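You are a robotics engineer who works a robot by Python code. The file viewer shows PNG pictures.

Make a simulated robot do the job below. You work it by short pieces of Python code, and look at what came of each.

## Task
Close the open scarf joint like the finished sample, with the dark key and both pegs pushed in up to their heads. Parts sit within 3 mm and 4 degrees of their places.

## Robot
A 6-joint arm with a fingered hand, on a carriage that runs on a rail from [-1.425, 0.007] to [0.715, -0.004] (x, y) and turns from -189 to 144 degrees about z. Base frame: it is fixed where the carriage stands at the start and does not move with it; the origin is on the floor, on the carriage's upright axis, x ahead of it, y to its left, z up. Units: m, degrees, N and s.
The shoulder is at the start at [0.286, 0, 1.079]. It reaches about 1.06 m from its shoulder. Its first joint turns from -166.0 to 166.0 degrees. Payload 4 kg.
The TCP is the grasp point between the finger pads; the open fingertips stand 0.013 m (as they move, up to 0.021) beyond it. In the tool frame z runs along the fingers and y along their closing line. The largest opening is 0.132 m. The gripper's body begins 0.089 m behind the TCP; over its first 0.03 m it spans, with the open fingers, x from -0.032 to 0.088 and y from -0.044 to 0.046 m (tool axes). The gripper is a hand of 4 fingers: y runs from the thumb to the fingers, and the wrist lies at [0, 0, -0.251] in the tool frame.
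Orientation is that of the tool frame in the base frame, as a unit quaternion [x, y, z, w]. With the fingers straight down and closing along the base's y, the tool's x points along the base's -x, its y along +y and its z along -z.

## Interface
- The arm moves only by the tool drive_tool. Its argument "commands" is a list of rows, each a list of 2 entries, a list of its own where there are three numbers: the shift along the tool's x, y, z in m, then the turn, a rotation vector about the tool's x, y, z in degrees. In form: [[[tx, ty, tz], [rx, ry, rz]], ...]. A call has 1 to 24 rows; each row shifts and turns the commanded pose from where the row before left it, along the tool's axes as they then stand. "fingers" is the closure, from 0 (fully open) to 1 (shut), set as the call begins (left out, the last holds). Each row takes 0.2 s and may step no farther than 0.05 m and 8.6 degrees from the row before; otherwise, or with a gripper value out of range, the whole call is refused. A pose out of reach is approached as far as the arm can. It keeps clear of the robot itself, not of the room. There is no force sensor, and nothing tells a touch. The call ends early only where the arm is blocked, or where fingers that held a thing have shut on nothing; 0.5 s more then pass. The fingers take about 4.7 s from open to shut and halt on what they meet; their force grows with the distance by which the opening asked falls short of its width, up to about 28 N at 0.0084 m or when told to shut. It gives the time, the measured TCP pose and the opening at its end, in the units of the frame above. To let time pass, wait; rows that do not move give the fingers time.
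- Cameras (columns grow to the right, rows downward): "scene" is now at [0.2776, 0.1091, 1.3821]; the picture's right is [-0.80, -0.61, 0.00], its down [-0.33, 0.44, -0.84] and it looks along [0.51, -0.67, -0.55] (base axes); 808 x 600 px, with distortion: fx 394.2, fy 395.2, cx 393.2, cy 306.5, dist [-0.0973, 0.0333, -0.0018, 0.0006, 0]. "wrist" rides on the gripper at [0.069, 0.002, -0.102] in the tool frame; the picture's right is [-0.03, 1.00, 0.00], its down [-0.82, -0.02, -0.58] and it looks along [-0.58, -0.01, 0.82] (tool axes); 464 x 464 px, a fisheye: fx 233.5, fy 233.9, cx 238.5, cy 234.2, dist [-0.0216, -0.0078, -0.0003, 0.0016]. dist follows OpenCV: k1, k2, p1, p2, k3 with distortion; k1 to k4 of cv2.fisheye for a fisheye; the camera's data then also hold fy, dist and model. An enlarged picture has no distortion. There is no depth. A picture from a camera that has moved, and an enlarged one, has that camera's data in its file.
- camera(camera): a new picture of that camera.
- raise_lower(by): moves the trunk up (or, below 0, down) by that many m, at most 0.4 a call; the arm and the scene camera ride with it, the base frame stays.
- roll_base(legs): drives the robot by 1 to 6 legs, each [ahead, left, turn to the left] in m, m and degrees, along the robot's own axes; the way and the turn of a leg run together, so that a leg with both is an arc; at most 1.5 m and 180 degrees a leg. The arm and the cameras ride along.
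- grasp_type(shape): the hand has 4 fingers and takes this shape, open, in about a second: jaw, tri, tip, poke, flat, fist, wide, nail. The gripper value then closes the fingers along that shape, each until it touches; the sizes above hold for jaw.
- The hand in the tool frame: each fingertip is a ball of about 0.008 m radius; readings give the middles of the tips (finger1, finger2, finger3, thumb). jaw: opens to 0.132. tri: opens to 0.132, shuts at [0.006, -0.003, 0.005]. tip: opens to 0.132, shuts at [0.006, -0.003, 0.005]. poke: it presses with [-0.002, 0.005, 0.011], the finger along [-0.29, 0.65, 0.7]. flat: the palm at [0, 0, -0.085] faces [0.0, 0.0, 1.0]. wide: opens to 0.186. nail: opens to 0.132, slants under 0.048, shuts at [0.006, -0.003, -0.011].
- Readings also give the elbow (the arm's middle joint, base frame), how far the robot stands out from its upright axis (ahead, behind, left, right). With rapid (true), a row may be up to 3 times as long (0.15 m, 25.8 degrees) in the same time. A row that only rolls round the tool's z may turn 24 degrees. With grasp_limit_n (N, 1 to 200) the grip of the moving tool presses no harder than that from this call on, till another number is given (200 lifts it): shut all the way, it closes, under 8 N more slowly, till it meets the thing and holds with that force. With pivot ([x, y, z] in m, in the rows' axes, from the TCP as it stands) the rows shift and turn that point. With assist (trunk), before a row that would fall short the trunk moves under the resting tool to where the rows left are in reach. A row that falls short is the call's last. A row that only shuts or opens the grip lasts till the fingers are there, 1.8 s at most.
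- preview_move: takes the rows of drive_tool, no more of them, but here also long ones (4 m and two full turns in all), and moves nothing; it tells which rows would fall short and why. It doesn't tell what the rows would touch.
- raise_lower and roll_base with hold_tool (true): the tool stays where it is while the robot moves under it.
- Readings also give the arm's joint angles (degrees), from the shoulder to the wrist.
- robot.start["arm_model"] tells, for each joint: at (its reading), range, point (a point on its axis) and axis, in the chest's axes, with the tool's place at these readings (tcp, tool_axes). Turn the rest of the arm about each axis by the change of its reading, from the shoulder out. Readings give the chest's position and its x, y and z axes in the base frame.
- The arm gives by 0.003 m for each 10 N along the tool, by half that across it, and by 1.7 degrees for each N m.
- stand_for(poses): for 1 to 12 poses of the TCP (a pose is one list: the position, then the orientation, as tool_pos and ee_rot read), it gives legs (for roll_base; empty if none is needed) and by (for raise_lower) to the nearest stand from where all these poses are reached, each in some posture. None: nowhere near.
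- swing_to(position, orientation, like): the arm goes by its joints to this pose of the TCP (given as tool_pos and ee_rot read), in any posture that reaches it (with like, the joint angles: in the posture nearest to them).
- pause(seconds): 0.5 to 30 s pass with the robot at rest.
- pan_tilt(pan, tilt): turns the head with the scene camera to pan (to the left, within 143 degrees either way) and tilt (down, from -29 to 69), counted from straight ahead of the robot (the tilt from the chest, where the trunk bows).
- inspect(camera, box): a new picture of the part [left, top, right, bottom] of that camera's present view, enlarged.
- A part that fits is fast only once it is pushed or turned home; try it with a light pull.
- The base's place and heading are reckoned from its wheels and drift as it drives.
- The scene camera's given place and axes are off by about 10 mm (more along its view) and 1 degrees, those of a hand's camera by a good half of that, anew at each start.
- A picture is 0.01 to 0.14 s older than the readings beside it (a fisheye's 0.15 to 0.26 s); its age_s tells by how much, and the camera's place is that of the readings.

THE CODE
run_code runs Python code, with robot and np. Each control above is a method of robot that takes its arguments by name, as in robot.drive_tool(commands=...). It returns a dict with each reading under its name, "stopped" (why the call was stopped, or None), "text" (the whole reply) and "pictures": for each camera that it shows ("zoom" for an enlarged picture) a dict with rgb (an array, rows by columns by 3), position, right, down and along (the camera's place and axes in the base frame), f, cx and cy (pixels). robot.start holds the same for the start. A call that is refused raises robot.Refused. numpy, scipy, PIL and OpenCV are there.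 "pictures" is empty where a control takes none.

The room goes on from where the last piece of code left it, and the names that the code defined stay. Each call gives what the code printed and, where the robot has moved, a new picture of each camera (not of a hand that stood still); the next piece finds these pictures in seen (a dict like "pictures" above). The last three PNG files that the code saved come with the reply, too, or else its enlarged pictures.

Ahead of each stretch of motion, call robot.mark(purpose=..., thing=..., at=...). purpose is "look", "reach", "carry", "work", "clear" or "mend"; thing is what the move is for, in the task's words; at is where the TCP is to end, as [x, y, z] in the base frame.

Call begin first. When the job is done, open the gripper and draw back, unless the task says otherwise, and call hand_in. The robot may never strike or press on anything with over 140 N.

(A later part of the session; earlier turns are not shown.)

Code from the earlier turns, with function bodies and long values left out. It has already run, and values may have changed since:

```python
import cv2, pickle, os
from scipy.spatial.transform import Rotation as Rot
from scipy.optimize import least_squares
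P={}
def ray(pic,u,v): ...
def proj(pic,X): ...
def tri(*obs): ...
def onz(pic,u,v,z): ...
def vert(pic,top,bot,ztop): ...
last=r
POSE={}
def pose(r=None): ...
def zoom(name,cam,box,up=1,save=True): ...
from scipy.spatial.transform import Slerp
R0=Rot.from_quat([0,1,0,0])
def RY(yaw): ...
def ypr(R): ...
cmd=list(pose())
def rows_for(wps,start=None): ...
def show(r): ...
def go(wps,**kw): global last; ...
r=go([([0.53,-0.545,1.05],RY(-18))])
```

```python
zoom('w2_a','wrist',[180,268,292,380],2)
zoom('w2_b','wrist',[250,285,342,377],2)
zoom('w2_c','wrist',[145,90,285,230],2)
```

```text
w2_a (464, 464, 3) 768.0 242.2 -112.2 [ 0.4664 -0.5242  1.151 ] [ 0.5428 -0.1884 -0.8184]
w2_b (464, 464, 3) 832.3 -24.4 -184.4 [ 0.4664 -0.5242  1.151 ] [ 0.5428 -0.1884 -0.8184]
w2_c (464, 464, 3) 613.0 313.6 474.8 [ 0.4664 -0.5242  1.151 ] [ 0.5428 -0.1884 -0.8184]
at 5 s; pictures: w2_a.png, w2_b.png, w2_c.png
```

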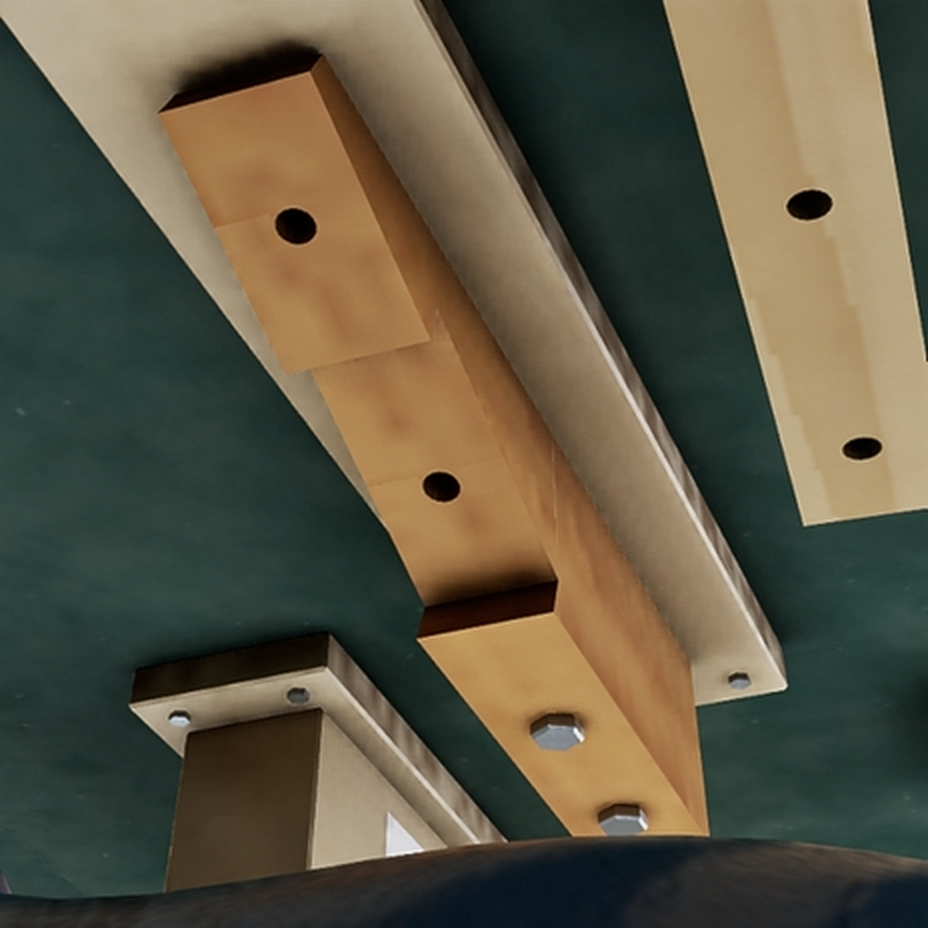

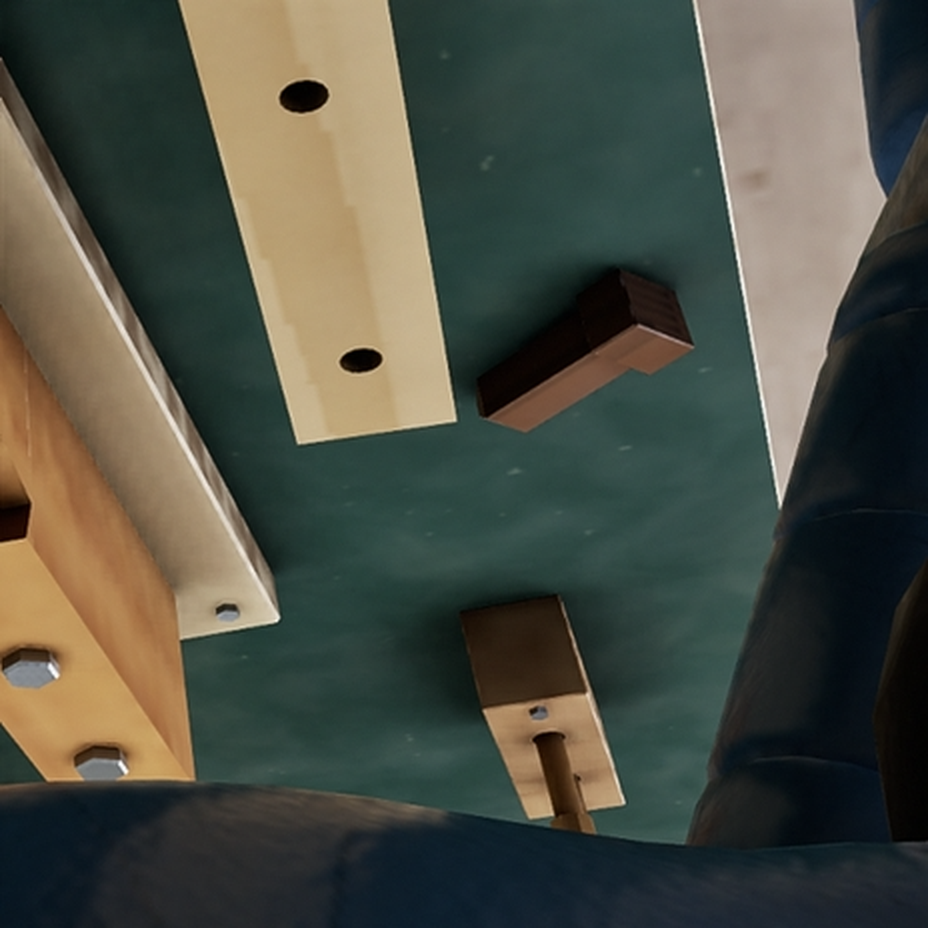

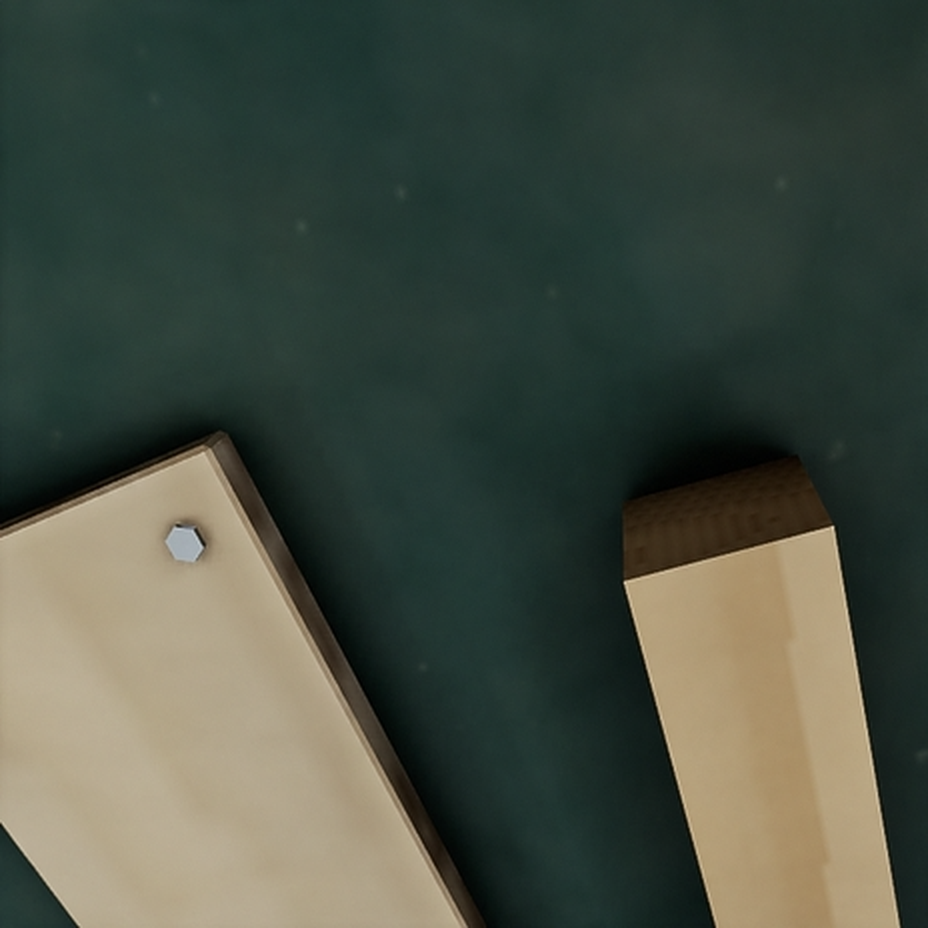

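```python
r=go([([0.675,-0.527,0.965],RY(-6))])
P['w3']=robot.camera(camera='wrist')['pictures']['wrist'];POSE['w3']=pose()
zoom('w3_a','wrist',[195,275,305,385],2)
zoom('w3_b','wrist',[90,10,290,130],2)
```

```text
t 6.9 pos [ 0.6752 -0.5279  0.9678] ypr [-6.19 -0.01 -0.11] cmd [ 0.675 -0.527  0.965] [-6.  0.  0.] w 0.132 stop None
  q [19.4, 4.7, 0.0, 139.1, -0.1, 36.2, -153.0] tips [[0.0185, 0.0734, 0.0049], [-0.0179, 0.0735, 0.005], [-0.0185, -0.0737, 0.005], [0.0177, -0.0745, 0.0048]]
w3_a (464, 464, 3) 752.9 184.3 -133.0 [ 0.607  -0.5199  1.0686] [ 0.5716 -0.0755 -0.817 ]
w3_b (464, 464, 3) 185.4 397.3 397.3 [ 0.607  -0.5199  1.0686] [ 0.5716 -0.0755 -0.817 ]
at 7 s; pictures: scene, wrist, w3_a.png, w3_b.png
```

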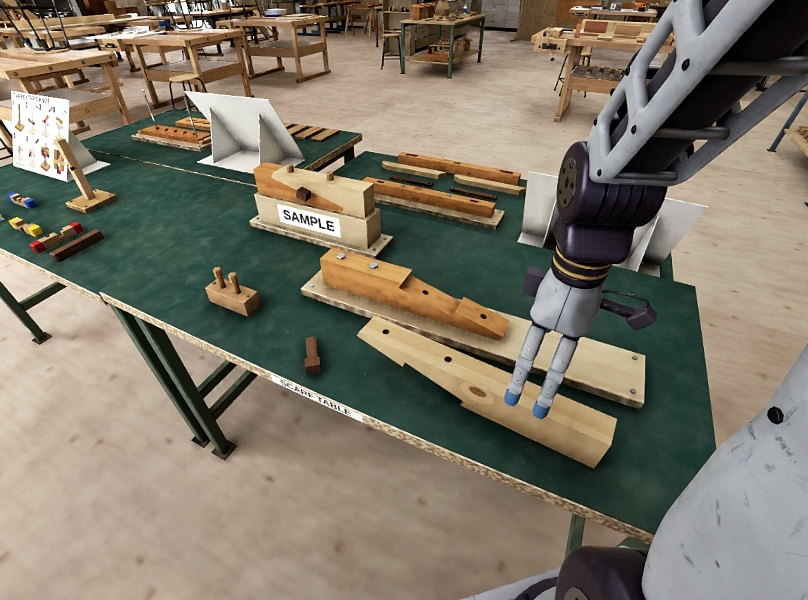

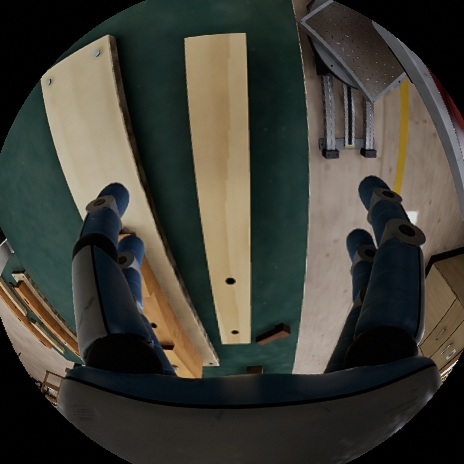

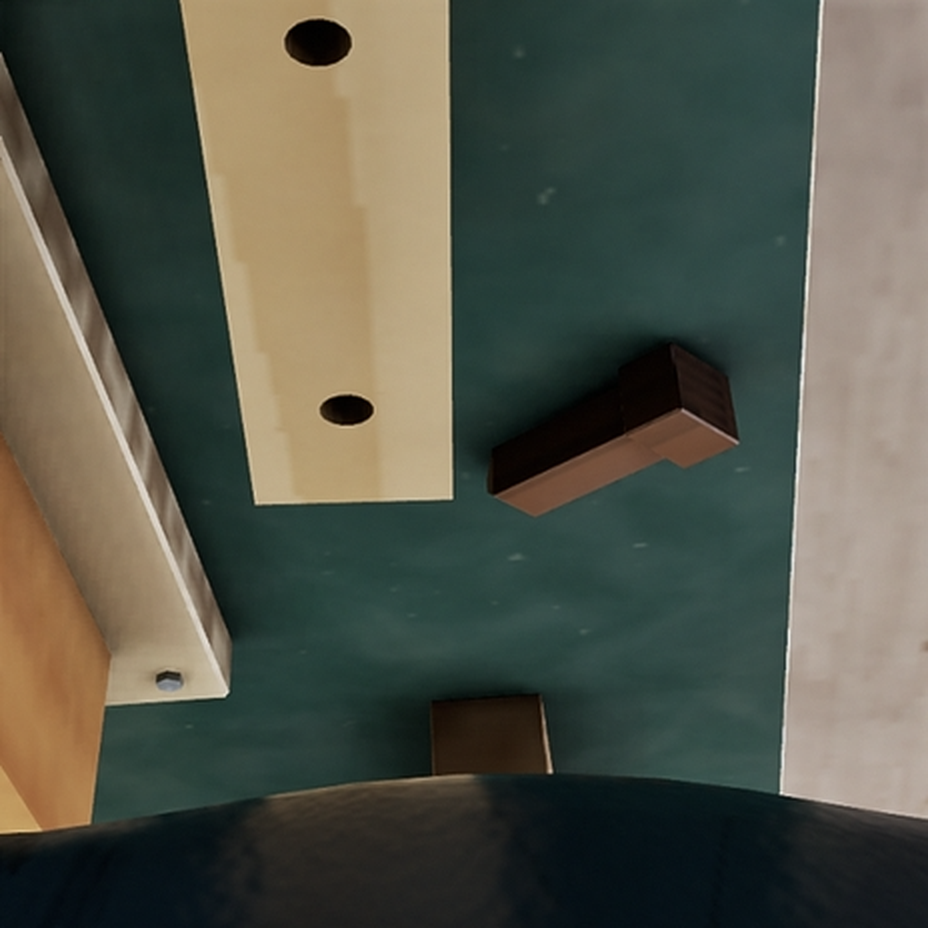

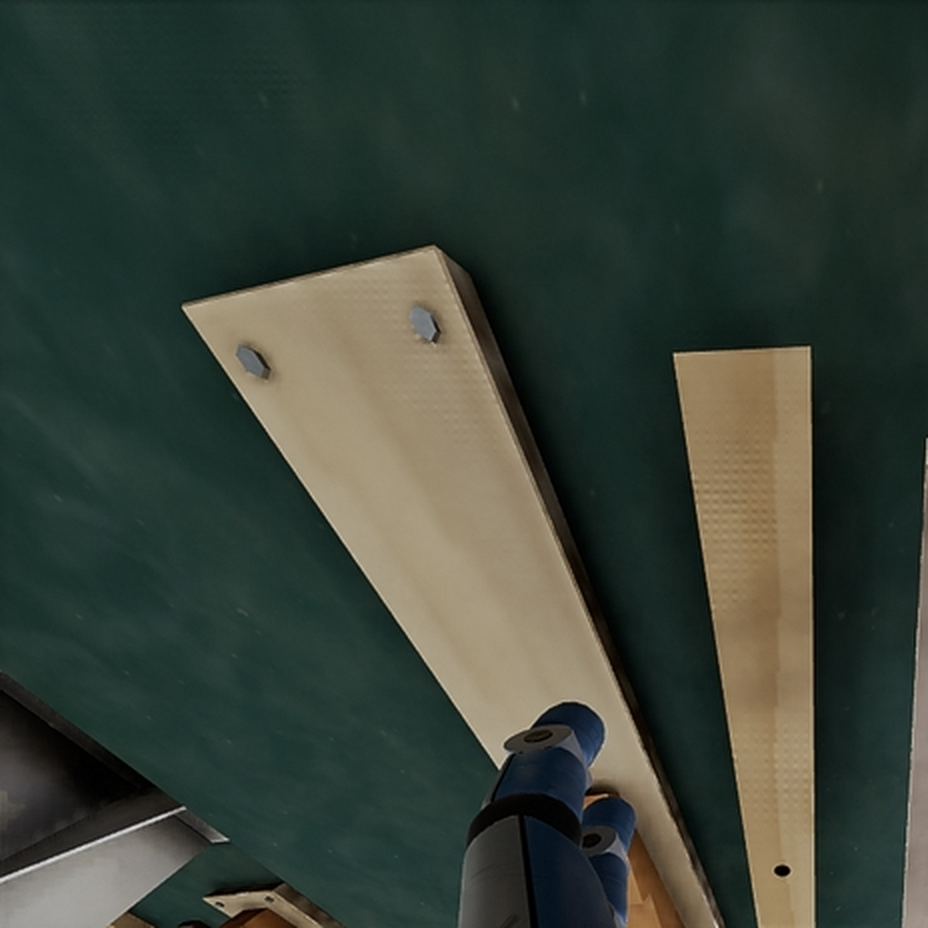

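```python
zoom('s3_a','scene',[465,335,600,435])
zoom('w3_c','wrist',[75,172,165,262],2)
zoom('w3_d','wrist',[325,168,415,258],2)
p,R=pose(); tips=p+R.apply(np.array(last['fingertips']))
print(proj('s3_a',tips)); print(proj('w3_c',tips)*2+.5);print(proj('w3_d',tips)*2+.5)
for n in ['w0','w1','w2','w3']:
    p,R=POSE[n];z=P[n]
    print(R.inv().apply(z['position']-p),R.inv().apply(z['right']),R.inv().apply(z['along']))
```

```text
s3_a (603, 808, 3) 2242.1 -410.2 -158.4 [ 0.6992 -0.1306  1.3669] [ 0.3152 -0.6726 -0.6695]
w3_c (464, 464, 3) 824.7 733.4 310.5 [ 0.607  -0.5199  1.0686] [ 0.5716 -0.0755 -0.817 ]
w3_d (464, 464, 3) 752.3 -294.2 324.4 [ 0.607  -0.5199  1.0686] [ 0.5716 -0.0755 -0.817 ]
[[380.2356 380.7803]
 [215.2092 308.0696]
 [406.6904 -91.4844]
 [549.3696 -42.7798]]
[[2533.8633  314.2695]
 [2378.9756  723.3207]
 [ 600.6976  760.1372]
 [ 421.9023  368.4639]]
[[  385.0302   369.0411]
 [  243.7401   742.1819]
 [-1378.4238   775.7664]
 [-1541.5228   418.4778]]
[ 0.0693  0.0015 -0.103 ] [-0.0257  0.9997  0.0019] [-0.5763 -0.0163  0.8172]
[ 0.0696  0.0021 -0.1023] [-0.025   0.9997 -0.0013] [-0.5788 -0.0134  0.8154]
[ 0.0684  0.0014 -0.1005] [-0.0253  0.9997  0.0015] [-0.5752 -0.0157  0.8178]
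[ 0.0687  0.0004 -0.1008] [-0.0219  0.9998 -0.0009] [-0.5763 -0.0118  0.8171]
at 7 s; pictures: s3_a.png, w3_c.png, w3_d.png
```

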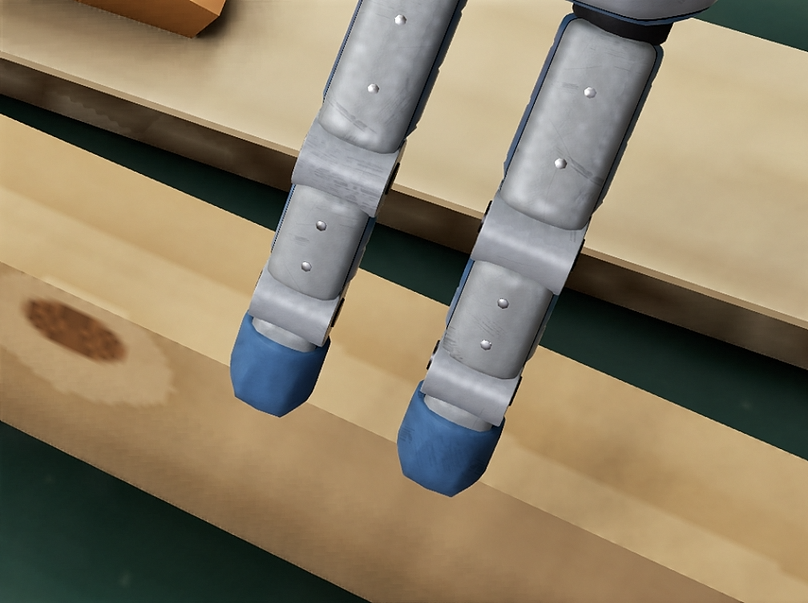

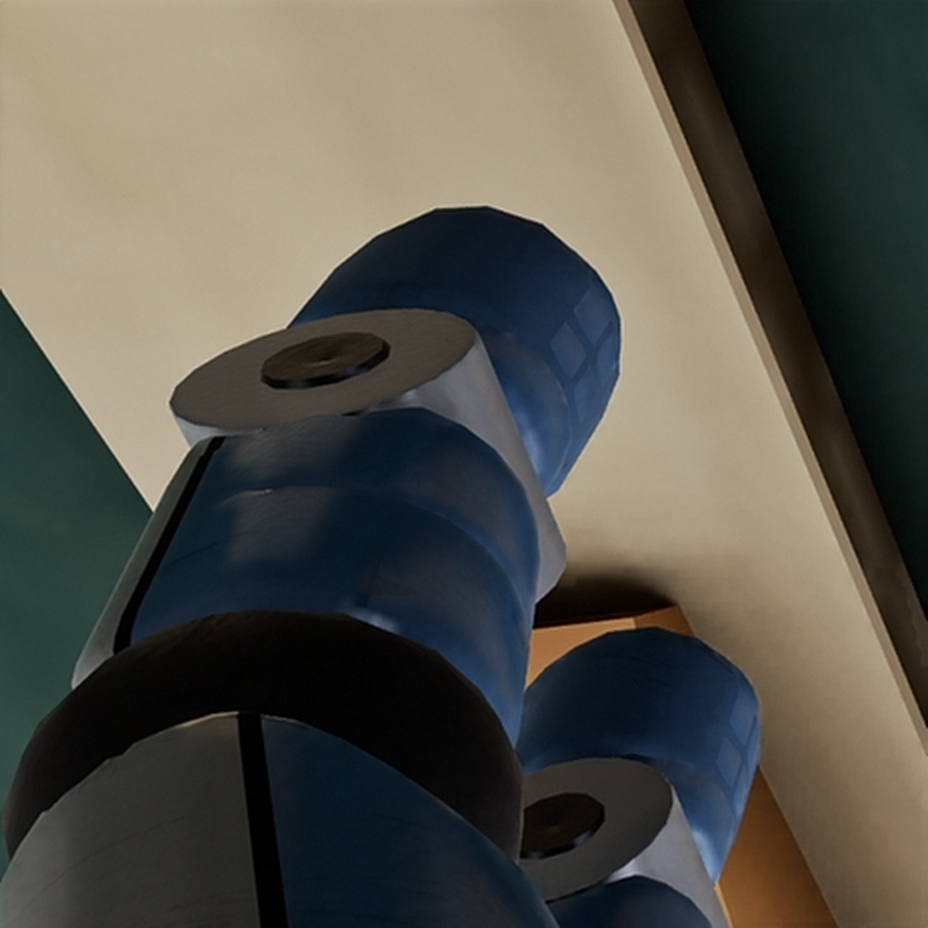

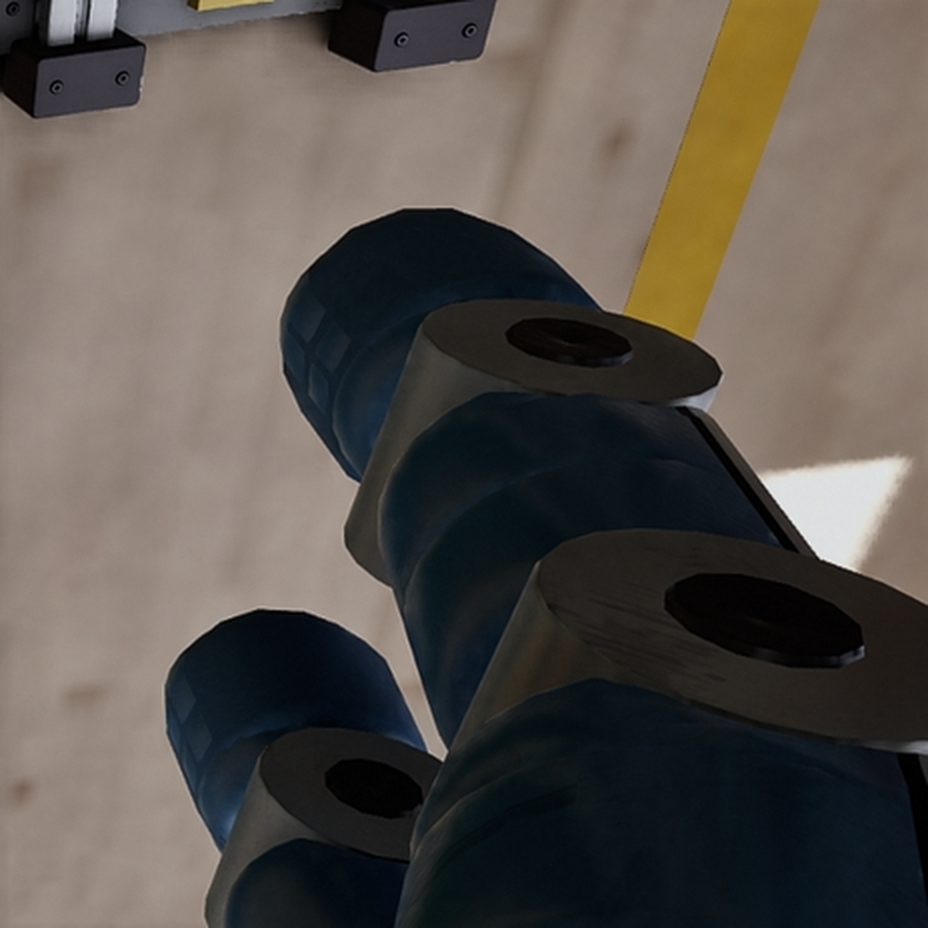

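```python
UP={n:2 for n in P if n[0]=='w' and n[1].isdigit() and '_' in n}
OBS={
's1_a':dict(F_En=(146,109),F_Ef=(218,43),F_An=(614,247),F_Af=(675,172),F_Bn=(598.5,275),F_h1=(751,301),F_Ebn=(169,255),bolt1=(102,260.5),big1=(270,90),big2=(456.5,144),L_Ff=(463,433),L_Fn=(373,524),L_Tn=(359,547),L_h1=(525,525)),
's1_b':dict(F_An=(68,142),F_Af=(131,63),F_Bn=(52,170),F_h1=(209.5,196.5),F_Cn=(372,339),F_Dn=(388,310),F_Df=(438,221),F_h2=(554.5,338.5),F_Tn=(673,460),F_Tf=(711,364),F_Fn=(646,484),L_h2=(344.5,591.5)),
's1_c':dict(L_Ff=(146,31),L_Fn=(57,123),L_Tn=(43,145),L_h1=(208.5,123),L_h2=(562,280),L_Dn=(304,322),L_Cn=(316,296),L_Bn=(646,519),L_An=(632,544),F_h2=(763.5,36.5)),
's1_d':dict(bolt2=(517,222.5),bolt3=(522.5,79),L_En=(423,457),L_Ef=(447,343),L_Ebn=(350,558)),
's1_e':dict(L_Ff=(660,34),L_Tn=(553,152),L_h1=(725,129.5)),
's1_f':dict(bolt1=(790.5,276),pbolt1=(413.5,333.5),pbolt2=(210.5,259),pb_tn=(390,378),pb_tf=(471,311),pb_tn2=(155,291)),
's_fix':dict(F_En=(99,133),F_Ef=(162,105),F_An=(368,227),F_Af=(429,195),F_Bn=(359,248),F_h1=(462,279.5),F_h2=(661.5,379.5),F_Df=(608,307),F_Dn=(548,344),F_Tf=(770,413),F_Tn=(715,456),F_Fn=(704,473),F_Ebn=(109,246),L_h1=(250,361),L_h2=(436,454.5),L_Fn=(155,350),L_Ff=(233,317),L_Tn=(148,372),L_Dn=(287,492),L_Cn=(291,467),bolt1=(63,244),big1=(181,128),big2=(289,164.5)),
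's_pegs':dict(bolt1=(666.5,237.5),pbolt1=(371.5,229),pbolt2=(243,174.5),pb_tn=(345,252),pb_tf=(418,222),pb_tn2=(199,189)),
'w_b':dict(L_h1=(168,222),L_h2=(147,109),L_Fn=(212,256),L_Ff=(135,253),bolt1=(119,318.5),pbolt1=(261,389.5)),
'w_c':dict(L_Ef=(91,232),L_En=(290,242),L_Ebn=(353,103),L_Ebf=(178,94)),
'w1_a':dict(bolt2=(593.5,337.5),bolt3=(287,623)),
'w1_b':dict(F_h2=(444.5,446),F_Tn=(395,295),F_Tf=(252,386),F_Fn=(393,266)),
'w1_c':dict(L_En=(519,411),L_Ef=(270,588),L_Ebn=(369,249),L_Ebf=(160,408)),
'w2_a':dict(F_Tf=(159,112),F_Tn=(311,69),F_Fn=(323,54),F_h2=(296,226),F_h1=(441.5,486.5),F_Dn=(430,341),F_Df=(286,374),F_An=(554,612),F_Af=(417,638),F_Bn=(557,581),L_h2=(809.5,204.5),L_h1=(862,448),L_Ff=(804,526),bolt1=(739,682),big2=(557.5,735)),
'w2_b':dict(L_h2=(304,96),L_h1=(361,360),L_Ff=(297,445),L_Fn=(456,421),bolt1=(227.5,613.5),big2=(31,671),pbolt1=(539,714),pb_tf=(482,708),pb_tn=(587,692),pb_tn2=(625,804)),
'w2_c':dict(bolt2=(184.5,544.5),L_Ef=(624,581),L_En=(833,526),L_Ebn=(798,456),L_Ebf=(622,503)),
'w3_a':dict(L_h2=(318,42),L_h1=(347,409.5),L_Ff=(254,505),L_Fn=(453,499),bolt1=(169,682.5)),
'w3_b':dict(bolt2=(424,324),bolt3=(251.5,361.5),L_Ef=(673,353),L_En=(811,346),L_h2=(782,870.5)),
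}
def px(n,uv):
    s=UP.get(n,1);return (np.array(uv,float)+.5)/s-.5
OLD={'s_fix','s_pegs','w_a','w_b','w_c','s_samp','s0','w0'}
par0=dict(wr0=0,wr1=0,wr2=0,wt0=0,wt1=0,wt2=0,sr0=0,sr1=0,sr2=0,st0=0,st1=0,st2=0,ox=0,oy=0,oa=0,wf=0,sf=0,
 z0=.83,tb=.018,W=.046,H=.064,Fx=.79,Fy=-.68,Fa=0,Lx=.82,Ly=-.54,La=-.1)
for b in 'FL':
    par0.update({b+k:v for k,v in dict(uh=.057,wh1=.008,wh2=-.008,uA=.095,uB=.10,wB=.018,uC=-.01,wC=-.01,uD=-.01,wD=.006,uT=-.10,wT=-.018,uF=-.095,uE=.28).items()})
FREE=dict(bolt1=(1.1,-.64,.85),bolt2=(.5,-.64,.85),bolt3=(.5,-.72,.85),big1=(1.04,-.68,.92),big2=(.98,-.68,.92),pbolt1=(1.19,-.54,.87),pbolt2=(1.27,-.54,.87),pb_tn=(1.18,-.52,.87),pb_tf=(1.18,-.56,.87),pb_tn2=(1.28,-.52,.87))
for k,v in FREE.items():
    for i in range(3): par0[k+'_%d'%i]=v[i]
def fixcam(n,q,pic=None):
    z=dict(pic or P[n]);c=n[0]
    M=np.stack([z['right'],z['down'],z['along']],1);M=Rot.from_matrix(M).as_matrix()
    pos=z['position']+M@np.array([q[c+'t%d'%i] for i in range(3)])
    M=M@Rot.from_rotvec([q[c+'r%d'%i] for i in range(3)]).as_matrix()
    if n in OLD:
        Rz=Rot.from_euler('z',q['oa']).as_matrix();pos=Rz@pos+[q['ox'],q['oy'],0];M=Rz@M
    z.update(position=pos,right=M[:,0],down=M[:,1],along=M[:,2],f=z['f']*(1+q[c+'f']))
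    if 'fy' in z: z['fy']=z['fy']*(1+q[c+'f'])
    return z
def local(k,q):
    b,s=k.split('_');g=lambda x:q[b+x];H=q['H']
    if s=='h1':u,v,w=g('uh'),0,(g('wh1') if b=='F' else H/2)
    elif s=='h2':u,v,w=-g('uh'),0,(g('wh2') if b=='F' else H/2)
    else:
        v=q['W']/2*(1 if s[-1]=='n' else -1);s=s[:-1]
        u,w=dict(A=(g('uA'),H/2),B=(g('uB'),g('wB')),C=(g('uC'),g('wC')),D=(g('uD'),g('wD')),T=(g('uT'),g('wT')),F=(g('uF'),-H/2),E=(g('uE'),H/2),Eb=(g('uE'),-H/2))[s]
        if b=='L':
            u=-u
            if s not in('E','Eb'): w=-w
    return np.array([u,v,w])
def point(k,q):
    if k in FREE: return np.array([q[k+'_%d'%i] for i in range(3)])
    b=k[0];u,v,w=local(k,q);a=q[b+'a']
    return np.array([q[b+'x']+u*np.cos(a)-v*np.sin(a),q[b+'y']+u*np.sin(a)+v*np.cos(a),q['z0']+q['H']/2+w+(q['tb'] if b=='F' else 0)])
def BA(fsig=0.003,verbose=True):
    keys=list(par0)
    def res(x,det=False):
        q=dict(zip(keys,x));out=[];D=[]
        for n,o in OBS.items():
            z=fixcam(n,q);uv=proj(z,np.array([point(k,q) for k in o]))-np.array([px(n,v) for v in o.values()])
            out+=list(uv.ravel()/(0.5 if n[0]=='w' else 0.8));D+=[(n,k,e.round(1)) for k,e in zip(o,uv)]
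        for i in range(3): out+=[q['wr%d'%i]/.01,q['wt%d'%i]/.006,q['sr%d'%i]/.017,q['st%d'%i]/.012]
        out+=[q['ox']/.01,q['oy']/.01,q['oa']/.02,q['wf']/fsig,q['sf']/fsig]
        return D if det else np.array(out)
    s=least_squares(res,[par0[k] for k in keys],x_scale=.01,loss='soft_l1')
    sd=np.sqrt(np.diag(np.linalg.pinv(s.jac.T@s.jac)))
    if verbose:
        print('rms',np.sqrt(np.mean(s.fun**2)))
        print('; '.join('%s %.4f±%.4f'%t for t in zip(keys,s.x,sd)))
        print([d for d in res(s.x,True) if np.abs(d[2]).max()>1.2])
    return dict(zip(keys,s.x))
Q=BA()
```

```text
rms 2.7672863835063457
wr0 0.0215±0.0023; wr1 -0.0412±0.0019; wr2 0.0646±0.0030; wt0 -0.0003±0.0016; wt1 -0.0123±0.0036; wt2 -0.0077±0.0051; sr0 0.0088±0.0013; sr1 0.0363±0.0034; sr2 0.0297±0.0026; st0 -0.0045±0.0025; st1 -0.0072±0.0051; st2 0.0121±0.0051; ox 0.0169±0.0012; oy 0.0115±0.0013; oa 0.0082±0.0007; wf -0.0231±0.0041; sf 0.0127±0.0040; z0 0.8072±0.0056; tb 0.0195±0.0004; W 0.0487±0.0003; H 0.0672±0.0004; Fx 0.8201±0.0021; Fy -0.7191±0.0028; Fa -0.0578±0.0038; Lx 0.8469±0.0021; Ly -0.5781±0.0024; La -0.1628±0.0037; Fuh 0.0597±0.0003; Fwh1 0.0074±0.0003; Fwh2 -0.0081±0.0003; FuA 0.0999±0.0006; FuB 0.1059±0.0006; FwB 0.0202±0.0003; FuC -0.0072±0.0003; FwC -0.0093±0.0004; FuD -0.0111±0.0002; FwD 0.0048±0.0003; FuT -0.1062±0.0006; FwT -0.0208±0.0003; FuF -0.1001±0.0006; FuE 0.2861±0.0014; Luh 0.0596±0.0003; Lwh1 -0.2171±0.0000; Lwh2 0.0561±0.0000; LuA 0.1005±0.0006; LuB 0.1032±0.0006; LwB 0.0193±0.0005; LuC -0.0066±0.0004; LwC -0.0101±0.0004; LuD -0.0104±0.0004; LwD 0.0044±0.0004; LuT -0.1051±0.0006; LwT -0.0205±0.0003; LuF -0.0988±0.0005; LuE 0.3200±0.0016; bolt1_0 1.1264±0.0030; bolt1_1 -0.6963±0.0035; bolt1_2 0.8293±0.0058; bolt2_0 0.4828±0.0018; bolt2_1 -0.6578±0.0018;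 bolt2_2 0.8270±0.0056; bolt3_0 0.4759±0.0020; bolt3_1 -0.7401±0.0021; bolt3_2 0.8272±0.0056; big1_0 1.0677±0.0030; big1_1 -0.7328±0.0039; big1_2 0.8989±0.0059; big2_0 0.9920±0.0026; big2_1 -0.7285±0.0033; big2_2 0.8982±0.0058; pbolt1_0 1.2158±0.0033; pbolt1_1 -0.5965±0.0035; pbolt1_2 0.8494±0.0059; pbolt2_0 1.3103±0.0042; pbolt2_1 -0.6022±0.0040; pbolt2_2 0.8501±0.0063; pb_tn_0 1.2093±0.0032; pb_tn_1 -0.5749±0.0034; pb_tn_2 0.8481±0.0059; pb_tf_0 1.2071±0.0032; pb_tf_1 -0.6166±0.0035; pb_tf_2 0.8472±0.0059; pb_tn2_0 1.3168±0.0035; pb_tn2_1 -0.5807±0.0037; pb_tn2_2 0.8492±0.0060
[('s1_a', 'F_Ef', array([ 0.8, -1.3])), ('s1_a', 'F_An', array([1.9, 1.8])), ('s1_a', 'F_Af', array([-0.3, -1.3])), ('s1_a', 'F_Ebn', array([-1.7,  0.5])), ('s1_b', 'F_An', array([1.5, 0.3])), ('s1_b', 'F_Af', array([-0.6, -1.6])), ('s1_b', 'F_Tn', array([-0.3,  1.5])), ('s1_d', 'bolt2', array([0.2, 2.5])), ('s1_d', 'bolt3', array([2.8, 3.1])), ('s1_d', 'L_Ebn', array([-1.3, -0.7])), ('s_fix', 'F_Af', array([-0.3, -1.7])), ('s_fix', 'F_Tf', array([ 2.5, -0.4])), ('s_fix', 'F_Tn', array([ 1.6, -1. ])), ('s_fix', 'F_Fn', array([-0.3,  1.5])), ('s_fix', 'F_Ebn', array([-0.1,  1.5])), ('s_fix', 'L_h1', array([-1.4,  0.7])), ('s_fix', 'L_h2', array([-1.5,  0.8])), ('s_fix', 'L_Fn', array([-2.4,  1.7])), ('s_fix', 'L_Tn', array([-2.1, -0.1])), ('s_fix', 'L_Dn', array([-1.8, -0.1])), ('s_pegs', 'pbolt2', array([ 3.3, -0.3])), ('s_pegs', 'pb_tn', array([ 1.3, -0.1])), ('s_pegs', 'pb_tn2', array([ 2.7, -0.6])), ('w_b', 'bolt1', array([1.6, 0.2])), ('w_c', 'L_Ef', array([ 0.2, -1.8])), ('w_c', 'L_En', array([-2.6, -1.1])), ('w_c', 'L_Ebn', array([-2.3,  6. ])), ('w_c', 'L_Ebf', array([1.7, 5.1])), ('w1_b', 'F_h2', array([ 4.3, -0.4])), ('w1_b', 'F_Tn', array([ 2.3, -0.9])), ('w1_b', 'F_Tf', array([ 3.7, -0.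 ])), ('w1_b', 'F_Fn', array([ 2. , -0.2])), ('w1_c', 'L_En', array([-1.4, -0.2])), ('w1_c', 'L_Ebn', array([-1.2,  3.7])), ('w1_c', 'L_Ebf', array([-0.1,  4.9])), ('w2_a', 'L_Ff', array([-1.3, -0.3])), ('w2_b', 'bolt1', array([-1.5, -0.1])), ('w2_c', 'bolt2', array([-0.1, -6.8])), ('w2_c', 'L_Ef', array([ 2.4, -4.6])), ('w2_c', 'L_En', array([ 3.4, -4.9])), ('w2_c', 'L_Ebn', array([ 1.8, -1.7])), ('w2_c', 'L_Ebf', array([ 2.4, -1.4])), ('w3_a', 'L_h2', array([0.4, 5.5])), ('w3_a', 'L_h1', array([2. , 4.3])), ('w3_a', 'L_Ff', array([3.1, 3.2])), ('w3_a', 'L_Fn', array([2.6, 3.7])), ('w3_a', 'bolt1', array([5.9, 2.3])), ('w3_b', 'bolt2', array([-0.3,  2.6])), ('w3_b', 'bolt3', array([-0. ,  1.4])), ('w3_b', 'L_Ef', array([-2.5,  1.2])), ('w3_b', 'L_En', array([-2.8,  0.2])), ('w3_b', 'L_h2', array([0.4, 1.5]))]
at 7 s; pictures: none, as the robot has not moved
```

```python
def view(n): 
    return (n[0]+'0') if n in OLD else n.split('_')[0]
def addview(v):
    for i in range(6): par0.setdefault('%s#%d'%(v,i),0)
for v in ['w0','w1','w2','w3','s0']: addview(v)
par0.pop('Lwh1',None);par0.pop('Lwh2',None)
def fixcam(n,q,pic=None):
    z=dict(pic or P[n]);c=n[0]
    M=np.stack([z['right'],z['down'],z['along']],1);M=Rot.from_matrix(M).as_matrix()
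    pos=z['position']+M@np.array([q[c+'t%d'%i] for i in range(3)])
    M=M@Rot.from_rotvec([q[c+'r%d'%i] for i in range(3)]).as_matrix()
    v=view(n)
    if v+'#0' in q:
        e=np.array([q['%s#%d'%(v,i)] for i in range(6)]);pos=pos+e[:3];M=Rot.from_rotvec(e[3:]).as_matrix()@M
    if n in OLD:
        Rz=Rot.from_euler('z',q['oa']).as_matrix();pos=Rz@pos+[q['ox'],q['oy'],0];M=Rz@M
    z.update(position=pos,right=M[:,0],down=M[:,1],along=M[:,2],f=z['f']*(1+q[c+'f']))
    if 'fy' in z: z['fy']=z['fy']*(1+q[c+'f'])
    return z
def BA(fsig=0.003,ps=.001,rs=.002,verbose=True,extra=None):
    keys=list(par0)
    def res(x,det=False):
        q=dict(zip(keys,x));out=[];D=[]
        for n,o in OBS.items():
            z=fixcam(n,q);uv=proj(z,np.array([point(k,q) for k in o]))-np.array([px(n,v) for v in o.values()])
            out+=list(uv.ravel()/(0.5 if n[0]=='w' else 0.8));D+=[(n,k,e.round(1).tolist()) for k,e in zip(o,uv)]
        for i in range(3): out+=[q['wr%d'%i]/.01,q['wt%d'%i]/.006,q['sr%d'%i]/.017,q['st%d'%i]/.012]
        out+=[q['ox']/.01,q['oy']/.01,q['oa']/.02,q['wf']/fsig,q['sf']/fsig]
        out+=[q[k]/(ps if int(k[-1])<3 else rs) for k in keys if '#' in k]
        if extra: out+=list(extra(q))
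        return D if det else np.array(out)
    s=least_squares(res,[par0[k] for k in keys],x_scale=.01)
    sd=np.sqrt(np.diag(np.linalg.pinv(s.jac.T@s.jac)))
    if verbose:
        print('rms',np.sqrt(np.mean(s.fun**2)))
        print('; '.join('%s %.4f±%.4f'%t for t in zip(keys,s.x,sd) if '_' not in t[0]))
        print([d for d in res(s.x,True) if np.abs(d[2]).max()>1.2])
    return dict(zip(keys,s.x))
Q=BA(ps=.01,rs=.02,fsig=.02)
Q=BA()
```

```text
rms 0.5608863333622247
wr0 0.0034±0.0071; wr1 -0.0018±0.0076; wr2 0.0063±0.0082; wt0 -0.0003±0.0055; wt1 -0.0001±0.0053; wt2 -0.0002±0.0054; sr0 0.0114±0.0015; sr1 -0.0227±0.0074; sr2 -0.0052±0.0065; st0 -0.0018±0.0086; st1 -0.0009±0.0068; st2 0.0014±0.0081; ox 0.0019±0.0073; oy -0.0002±0.0070; oa 0.0001±0.0107; wf -0.0011±0.0038; sf 0.0011±0.0041; z0 0.7985±0.0106; tb 0.0201±0.0005; W 0.0497±0.0010; H 0.0692±0.0014; Fx 0.8594±0.0100; Fy -0.7102±0.0098; Fa -0.0056±0.0098; Lx 0.8776±0.0099; Ly -0.5641±0.0081; La -0.1048±0.0097; Fuh 0.0617±0.0013; Fwh1 0.0076±0.0003; Fwh2 -0.0085±0.0003; FuA 0.1033±0.0022; FuB 0.1094±0.0023; FwB 0.0208±0.0005; FuC -0.0077±0.0003; FwC -0.0098±0.0004; FuD -0.0117±0.0003; FwD 0.0049±0.0002; FuT -0.1094±0.0023; FwT -0.0215±0.0005; FuF -0.1032±0.0022; FuE 0.2982±0.0063; Luh 0.0617±0.0013; LuA 0.1034±0.0022; LuB 0.1062±0.0022; LwB 0.0202±0.0006; LuC -0.0071±0.0003; LwC -0.0099±0.0004; LuD -0.0112±0.0004; LwD 0.0051±0.0004; LuT -0.1092±0.0023; LwT -0.0209±0.0005; LuF -0.1025±0.0021; LuE 0.3284±0.0068; w0#0 0.0013±0.0072; w0#1 -0.0005±0.0068; w0#2 -0.0022±0.0047; w0#3 0.0012±0.0073; w0#4 0.0006±0.0071; w0#5 -0.0013±0.0124; w1#0 -0.0011±0.0063; w1#1 -0.0018±0.0057; w1#2 -0.0002±0.0047; w1#3 0.0058±0.0073; w1#4 -0.0000±0.0073; w1#5 -0.0028±0.0088; w2#0 -0.0039±0.0050; w2#1 0.0028±0.0051; w2#2 0.0023±0.0047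; w2#3 -0.0016±0.0072; w2#4 0.0050±0.0071; w2#5 -0.0163±0.0088; w3#0 0.0021±0.0055; w3#1 0.0000±0.0053; w3#2 0.0003±0.0052; w3#3 0.0074±0.0074; w3#4 0.0036±0.0072; w3#5 -0.0042±0.0088; s0#0 0.0006±0.0072; s0#1 0.0003±0.0067; s0#2 -0.0010±0.0021; s0#3 -0.0011±0.0018; s0#4 0.0005±0.0016; s0#5 -0.0000±0.0107
[('s1_a', 'F_An', [0.9, 1.4]), ('s_fix', 'F_Tn', [0.1, -1.4]), ('s_fix', 'F_Fn', [-1.7, 1.1])]
rms 0.7250948271200448
wr0 0.0070±0.0013; wr1 -0.0020±0.0036; wr2 0.0092±0.0050; wt0 0.0038±0.0032; wt1 0.0017±0.0038; wt2 0.0013±0.0044; sr0 0.0109±0.0013; sr1 -0.0253±0.0047; sr2 -0.0081±0.0040; st0 -0.0026±0.0025; st1 0.0002±0.0045; st2 0.0039±0.0040; ox 0.0051±0.0028; oy -0.0051±0.0025; oa 0.0026±0.0015; wf -0.0008±0.0020; sf 0.0010±0.0022; z0 0.8013±0.0054; tb 0.0198±0.0003; W 0.0493±0.0004; H 0.0687±0.0005; Fx 0.8610±0.0045; Fy -0.7045±0.0048; Fa -0.0009±0.0060; Lx 0.8784±0.0040; Ly -0.5597±0.0041; La -0.1004±0.0059; Fuh 0.0611±0.0005; Fwh1 0.0076±0.0002; Fwh2 -0.0084±0.0002; FuA 0.1022±0.0008; FuB 0.1084±0.0008; FwB 0.0206±0.0003; FuC -0.0076±0.0003; FwC -0.0097±0.0004; FuD -0.0115±0.0002; FwD 0.0049±0.0002; FuT -0.1083±0.0008; FwT -0.0213±0.0003; FuF -0.1021±0.0008; FuE 0.2951±0.0023; Luh 0.0611±0.0005; LuA 0.1024±0.0008; LuB 0.1051±0.0008; LwB 0.0200±0.0005; LuC -0.0070±0.0003; LwC -0.0099±0.0003; LuD -0.0111±0.0003; LwD 0.0049±0.0003; LuT -0.1081±0.0008; LwT -0.0207±0.0003; LuF -0.1015±0.0008; LuE 0.3252±0.0024; w0#0 -0.0001±0.0009; w0#1 -0.0000±0.0009; w0#2 -0.0017±0.0007; w0#3 0.0001±0.0015; w0#4 -0.0018±0.0012; w0#5 0.0026±0.0015; w1#0 0.0007±0.0009; w1#1 -0.0007±0.0009; w1#2 -0.0007±0.0007; w1#3 0.0009±0.0015; w1#4 0.0001±0.0014; w1#5 0.0035±0.0012; w2#0 -0.0030±0.0007; w2#1 0.0012±0.0007; w2#2 0.0020±0.0006; w2#3 -0.0026±0.0014; w2#4 0.0020±0.0011; w2#5 -0.0090±0.0011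; w3#0 0.0023±0.0008; w3#1 -0.0003±0.0008; w3#2 0.0005±0.0008; w3#3 0.0026±0.0015; w3#4 0.0000±0.0012; w3#5 0.0026±0.0012; s0#0 0.0002±0.0009; s0#1 -0.0000±0.0009; s0#2 -0.0004±0.0008; s0#3 0.0003±0.0010; s0#4 -0.0002±0.0010; s0#5 -0.0023±0.0015
[('s1_a', 'F_An', [1.0, 1.5]), ('s1_b', 'F_Tn', [-1.0, 1.3]), ('s_fix', 'F_Tn', [0.1, -1.3]), ('s_fix', 'F_Fn', [-1.7, 1.3])]
at 7 s; pictures: none, as the robot has not moved
```

```python
print({n:P[n]['age_s'] for n in P})
def blob(n,uv,rad=22):
    g=P[n]['rgb'].astype(float)[...,0];u,v=int(round(uv[0])),int(round(uv[1]))
    x0,y0=max(u-rad,0),max(v-rad,0);a=g[y0:v+rad+1,x0:u+rad+1]
    bg=np.median(np.r_[a[0],a[-1],a[:,0],a[:,-1]]);a=cv2.resize(a,None,fx=8,fy=8,interpolation=cv2.INTER_CUBIC)
    m=(a<bg*0.68).astype(np.uint8);cs,_=cv2.findContours(m,cv2.RETR_EXTERNAL,cv2.CHAIN_APPROX_NONE)
    c=max(cs,key=cv2.contourArea);e=cv2.fitEllipse(cv2.convexHull(c))
    return (np.array(e[0])+.5)/8-.5+[x0,y0],np.array(e[1])/8
zoom('w3_a2','wrist',[195,275,305,385],save=False)
for n in ['w3_a','w3_a2']: print(blob(n,(159,21)),blob(n,(173,204)))
r=robot.camera(camera='wrist');print(r['text'],r.keys())
for n in ['w1','w1_a','w2','w2_a','w3','w3_a','w3_a2']: print(n,P[n]['position'],P[n]['right'])
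```

```text
{'s0': 0.049, 'w0': 0.246, 's_pegs': 0.049, 's_fix': 0.049, 'w_a': 0.246, 'w_b': 0.246, 'w_c': 0.246, 's_samp': 0.049, 's1': 0.037, 'w1': 0.233, 's1_a': 0.037, 's1_b': 0.037, 's1_c': 0.037, 's1_d': 0.037, 's1_e': 0.037, 's1_f': 0.037, 'w1_a': 0.233, 'w1_b': 0.233, 'w1_c': 0.233, 'w2': 0.225, 'w2_a': 0.225, 'w2_b': 0.225, 'w2_c': 0.225, 'w3': 0.23, 'w3_a': 0.23, 'w3_b': 0.23, 's3_a': 0.034, 'w3_c': 0.23, 'w3_d': 0.23}
w3_a2 (464, 464, 3) 752.9 184.3 -133.0 [ 0.607  -0.5199  1.0686] [ 0.5716 -0.0755 -0.817 ]
(array([158.5265,  20.8641]), array([23.9922, 33.7461])) (array([172.8994, 204.5514]), array([15.5734, 26.8952]))
(array([158.5382,  20.865 ]), array([23.9754, 33.7238])) (array([172.8937, 204.5502]), array([15.5687, 26.9008]))
taken dict_keys(['stopped', 'text', 'taken', 'pictures'])
w1 [ 0.3017 -0.4872  1.1921] [ 0.7797  0.6262 -0.0014]
w1_a [ 0.3017 -0.4872  1.1921] [ 0.7797  0.6262 -0.0014]
w2 [ 0.4664 -0.5242  1.151 ] [0.3339 0.9426 0.0044]
w2_a [ 0.4664 -0.5242  1.151 ] [0.3339 0.9426 0.0044]
w3 [ 0.607  -0.5199  1.0686] [ 0.1295  0.9916 -0.0011]
w3_a [ 0.607  -0.5199  1.0686] [ 0.1295  0.9916 -0.0011]
w3_a2 [ 0.607  -0.5199  1.0686] [ 0.1295  0.9916 -0.0011]
at 7 s; pictures: 039_zoom.png
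```

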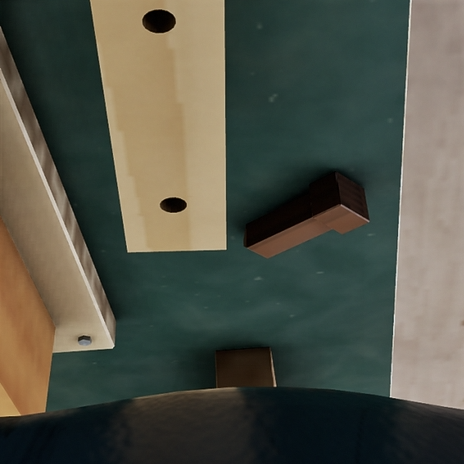

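```python
last=robot.pause(seconds=0.5);show(last)
zoom('w4_a','wrist',[195,275,305,385],2)
zoom('w4_b','wrist',[90,10,290,130],2)
for n in ['w3_a','w4_a']: print(blob(n,(159,21)),blob(n,(173,204)))
```

```text
t 7.4 pos [ 0.6753 -0.5278  0.9678] ypr [-6.19 -0.13 -0.22] cmd [ 0.675 -0.527  0.965] [-6.  0.  0.] w 0.132 stop None
  q [19.4, 4.7, 0.0, 139.1, 0.0, 36.1, -153.2] tips [[0.0185, 0.0734, 0.0049], [-0.0179, 0.0735, 0.005], [-0.0185, -0.0737, 0.005], [0.0177, -0.0745, 0.0048]]
w4_a (464, 464, 3) 752.9 184.3 -133.0 [ 0.607  -0.5199  1.0685] [ 0.5727 -0.0758 -0.8162]
w4_b (464, 464, 3) 185.4 397.3 397.3 [ 0.607  -0.5199  1.0685] [ 0.5727 -0.0758 -0.8162]
(array([158.5265,  20.8641]), array([23.9922, 33.7461])) (array([172.8994, 204.5514]), array([15.5734, 26.8952]))
(array([161.3076,  19.5036]), array([23.949 , 33.7052])) (array([174.9907, 202.2735]), array([15.4174, 26.8984]))
at 7 s; pictures: scene, wrist, w4_a.png, w4_b.png
```

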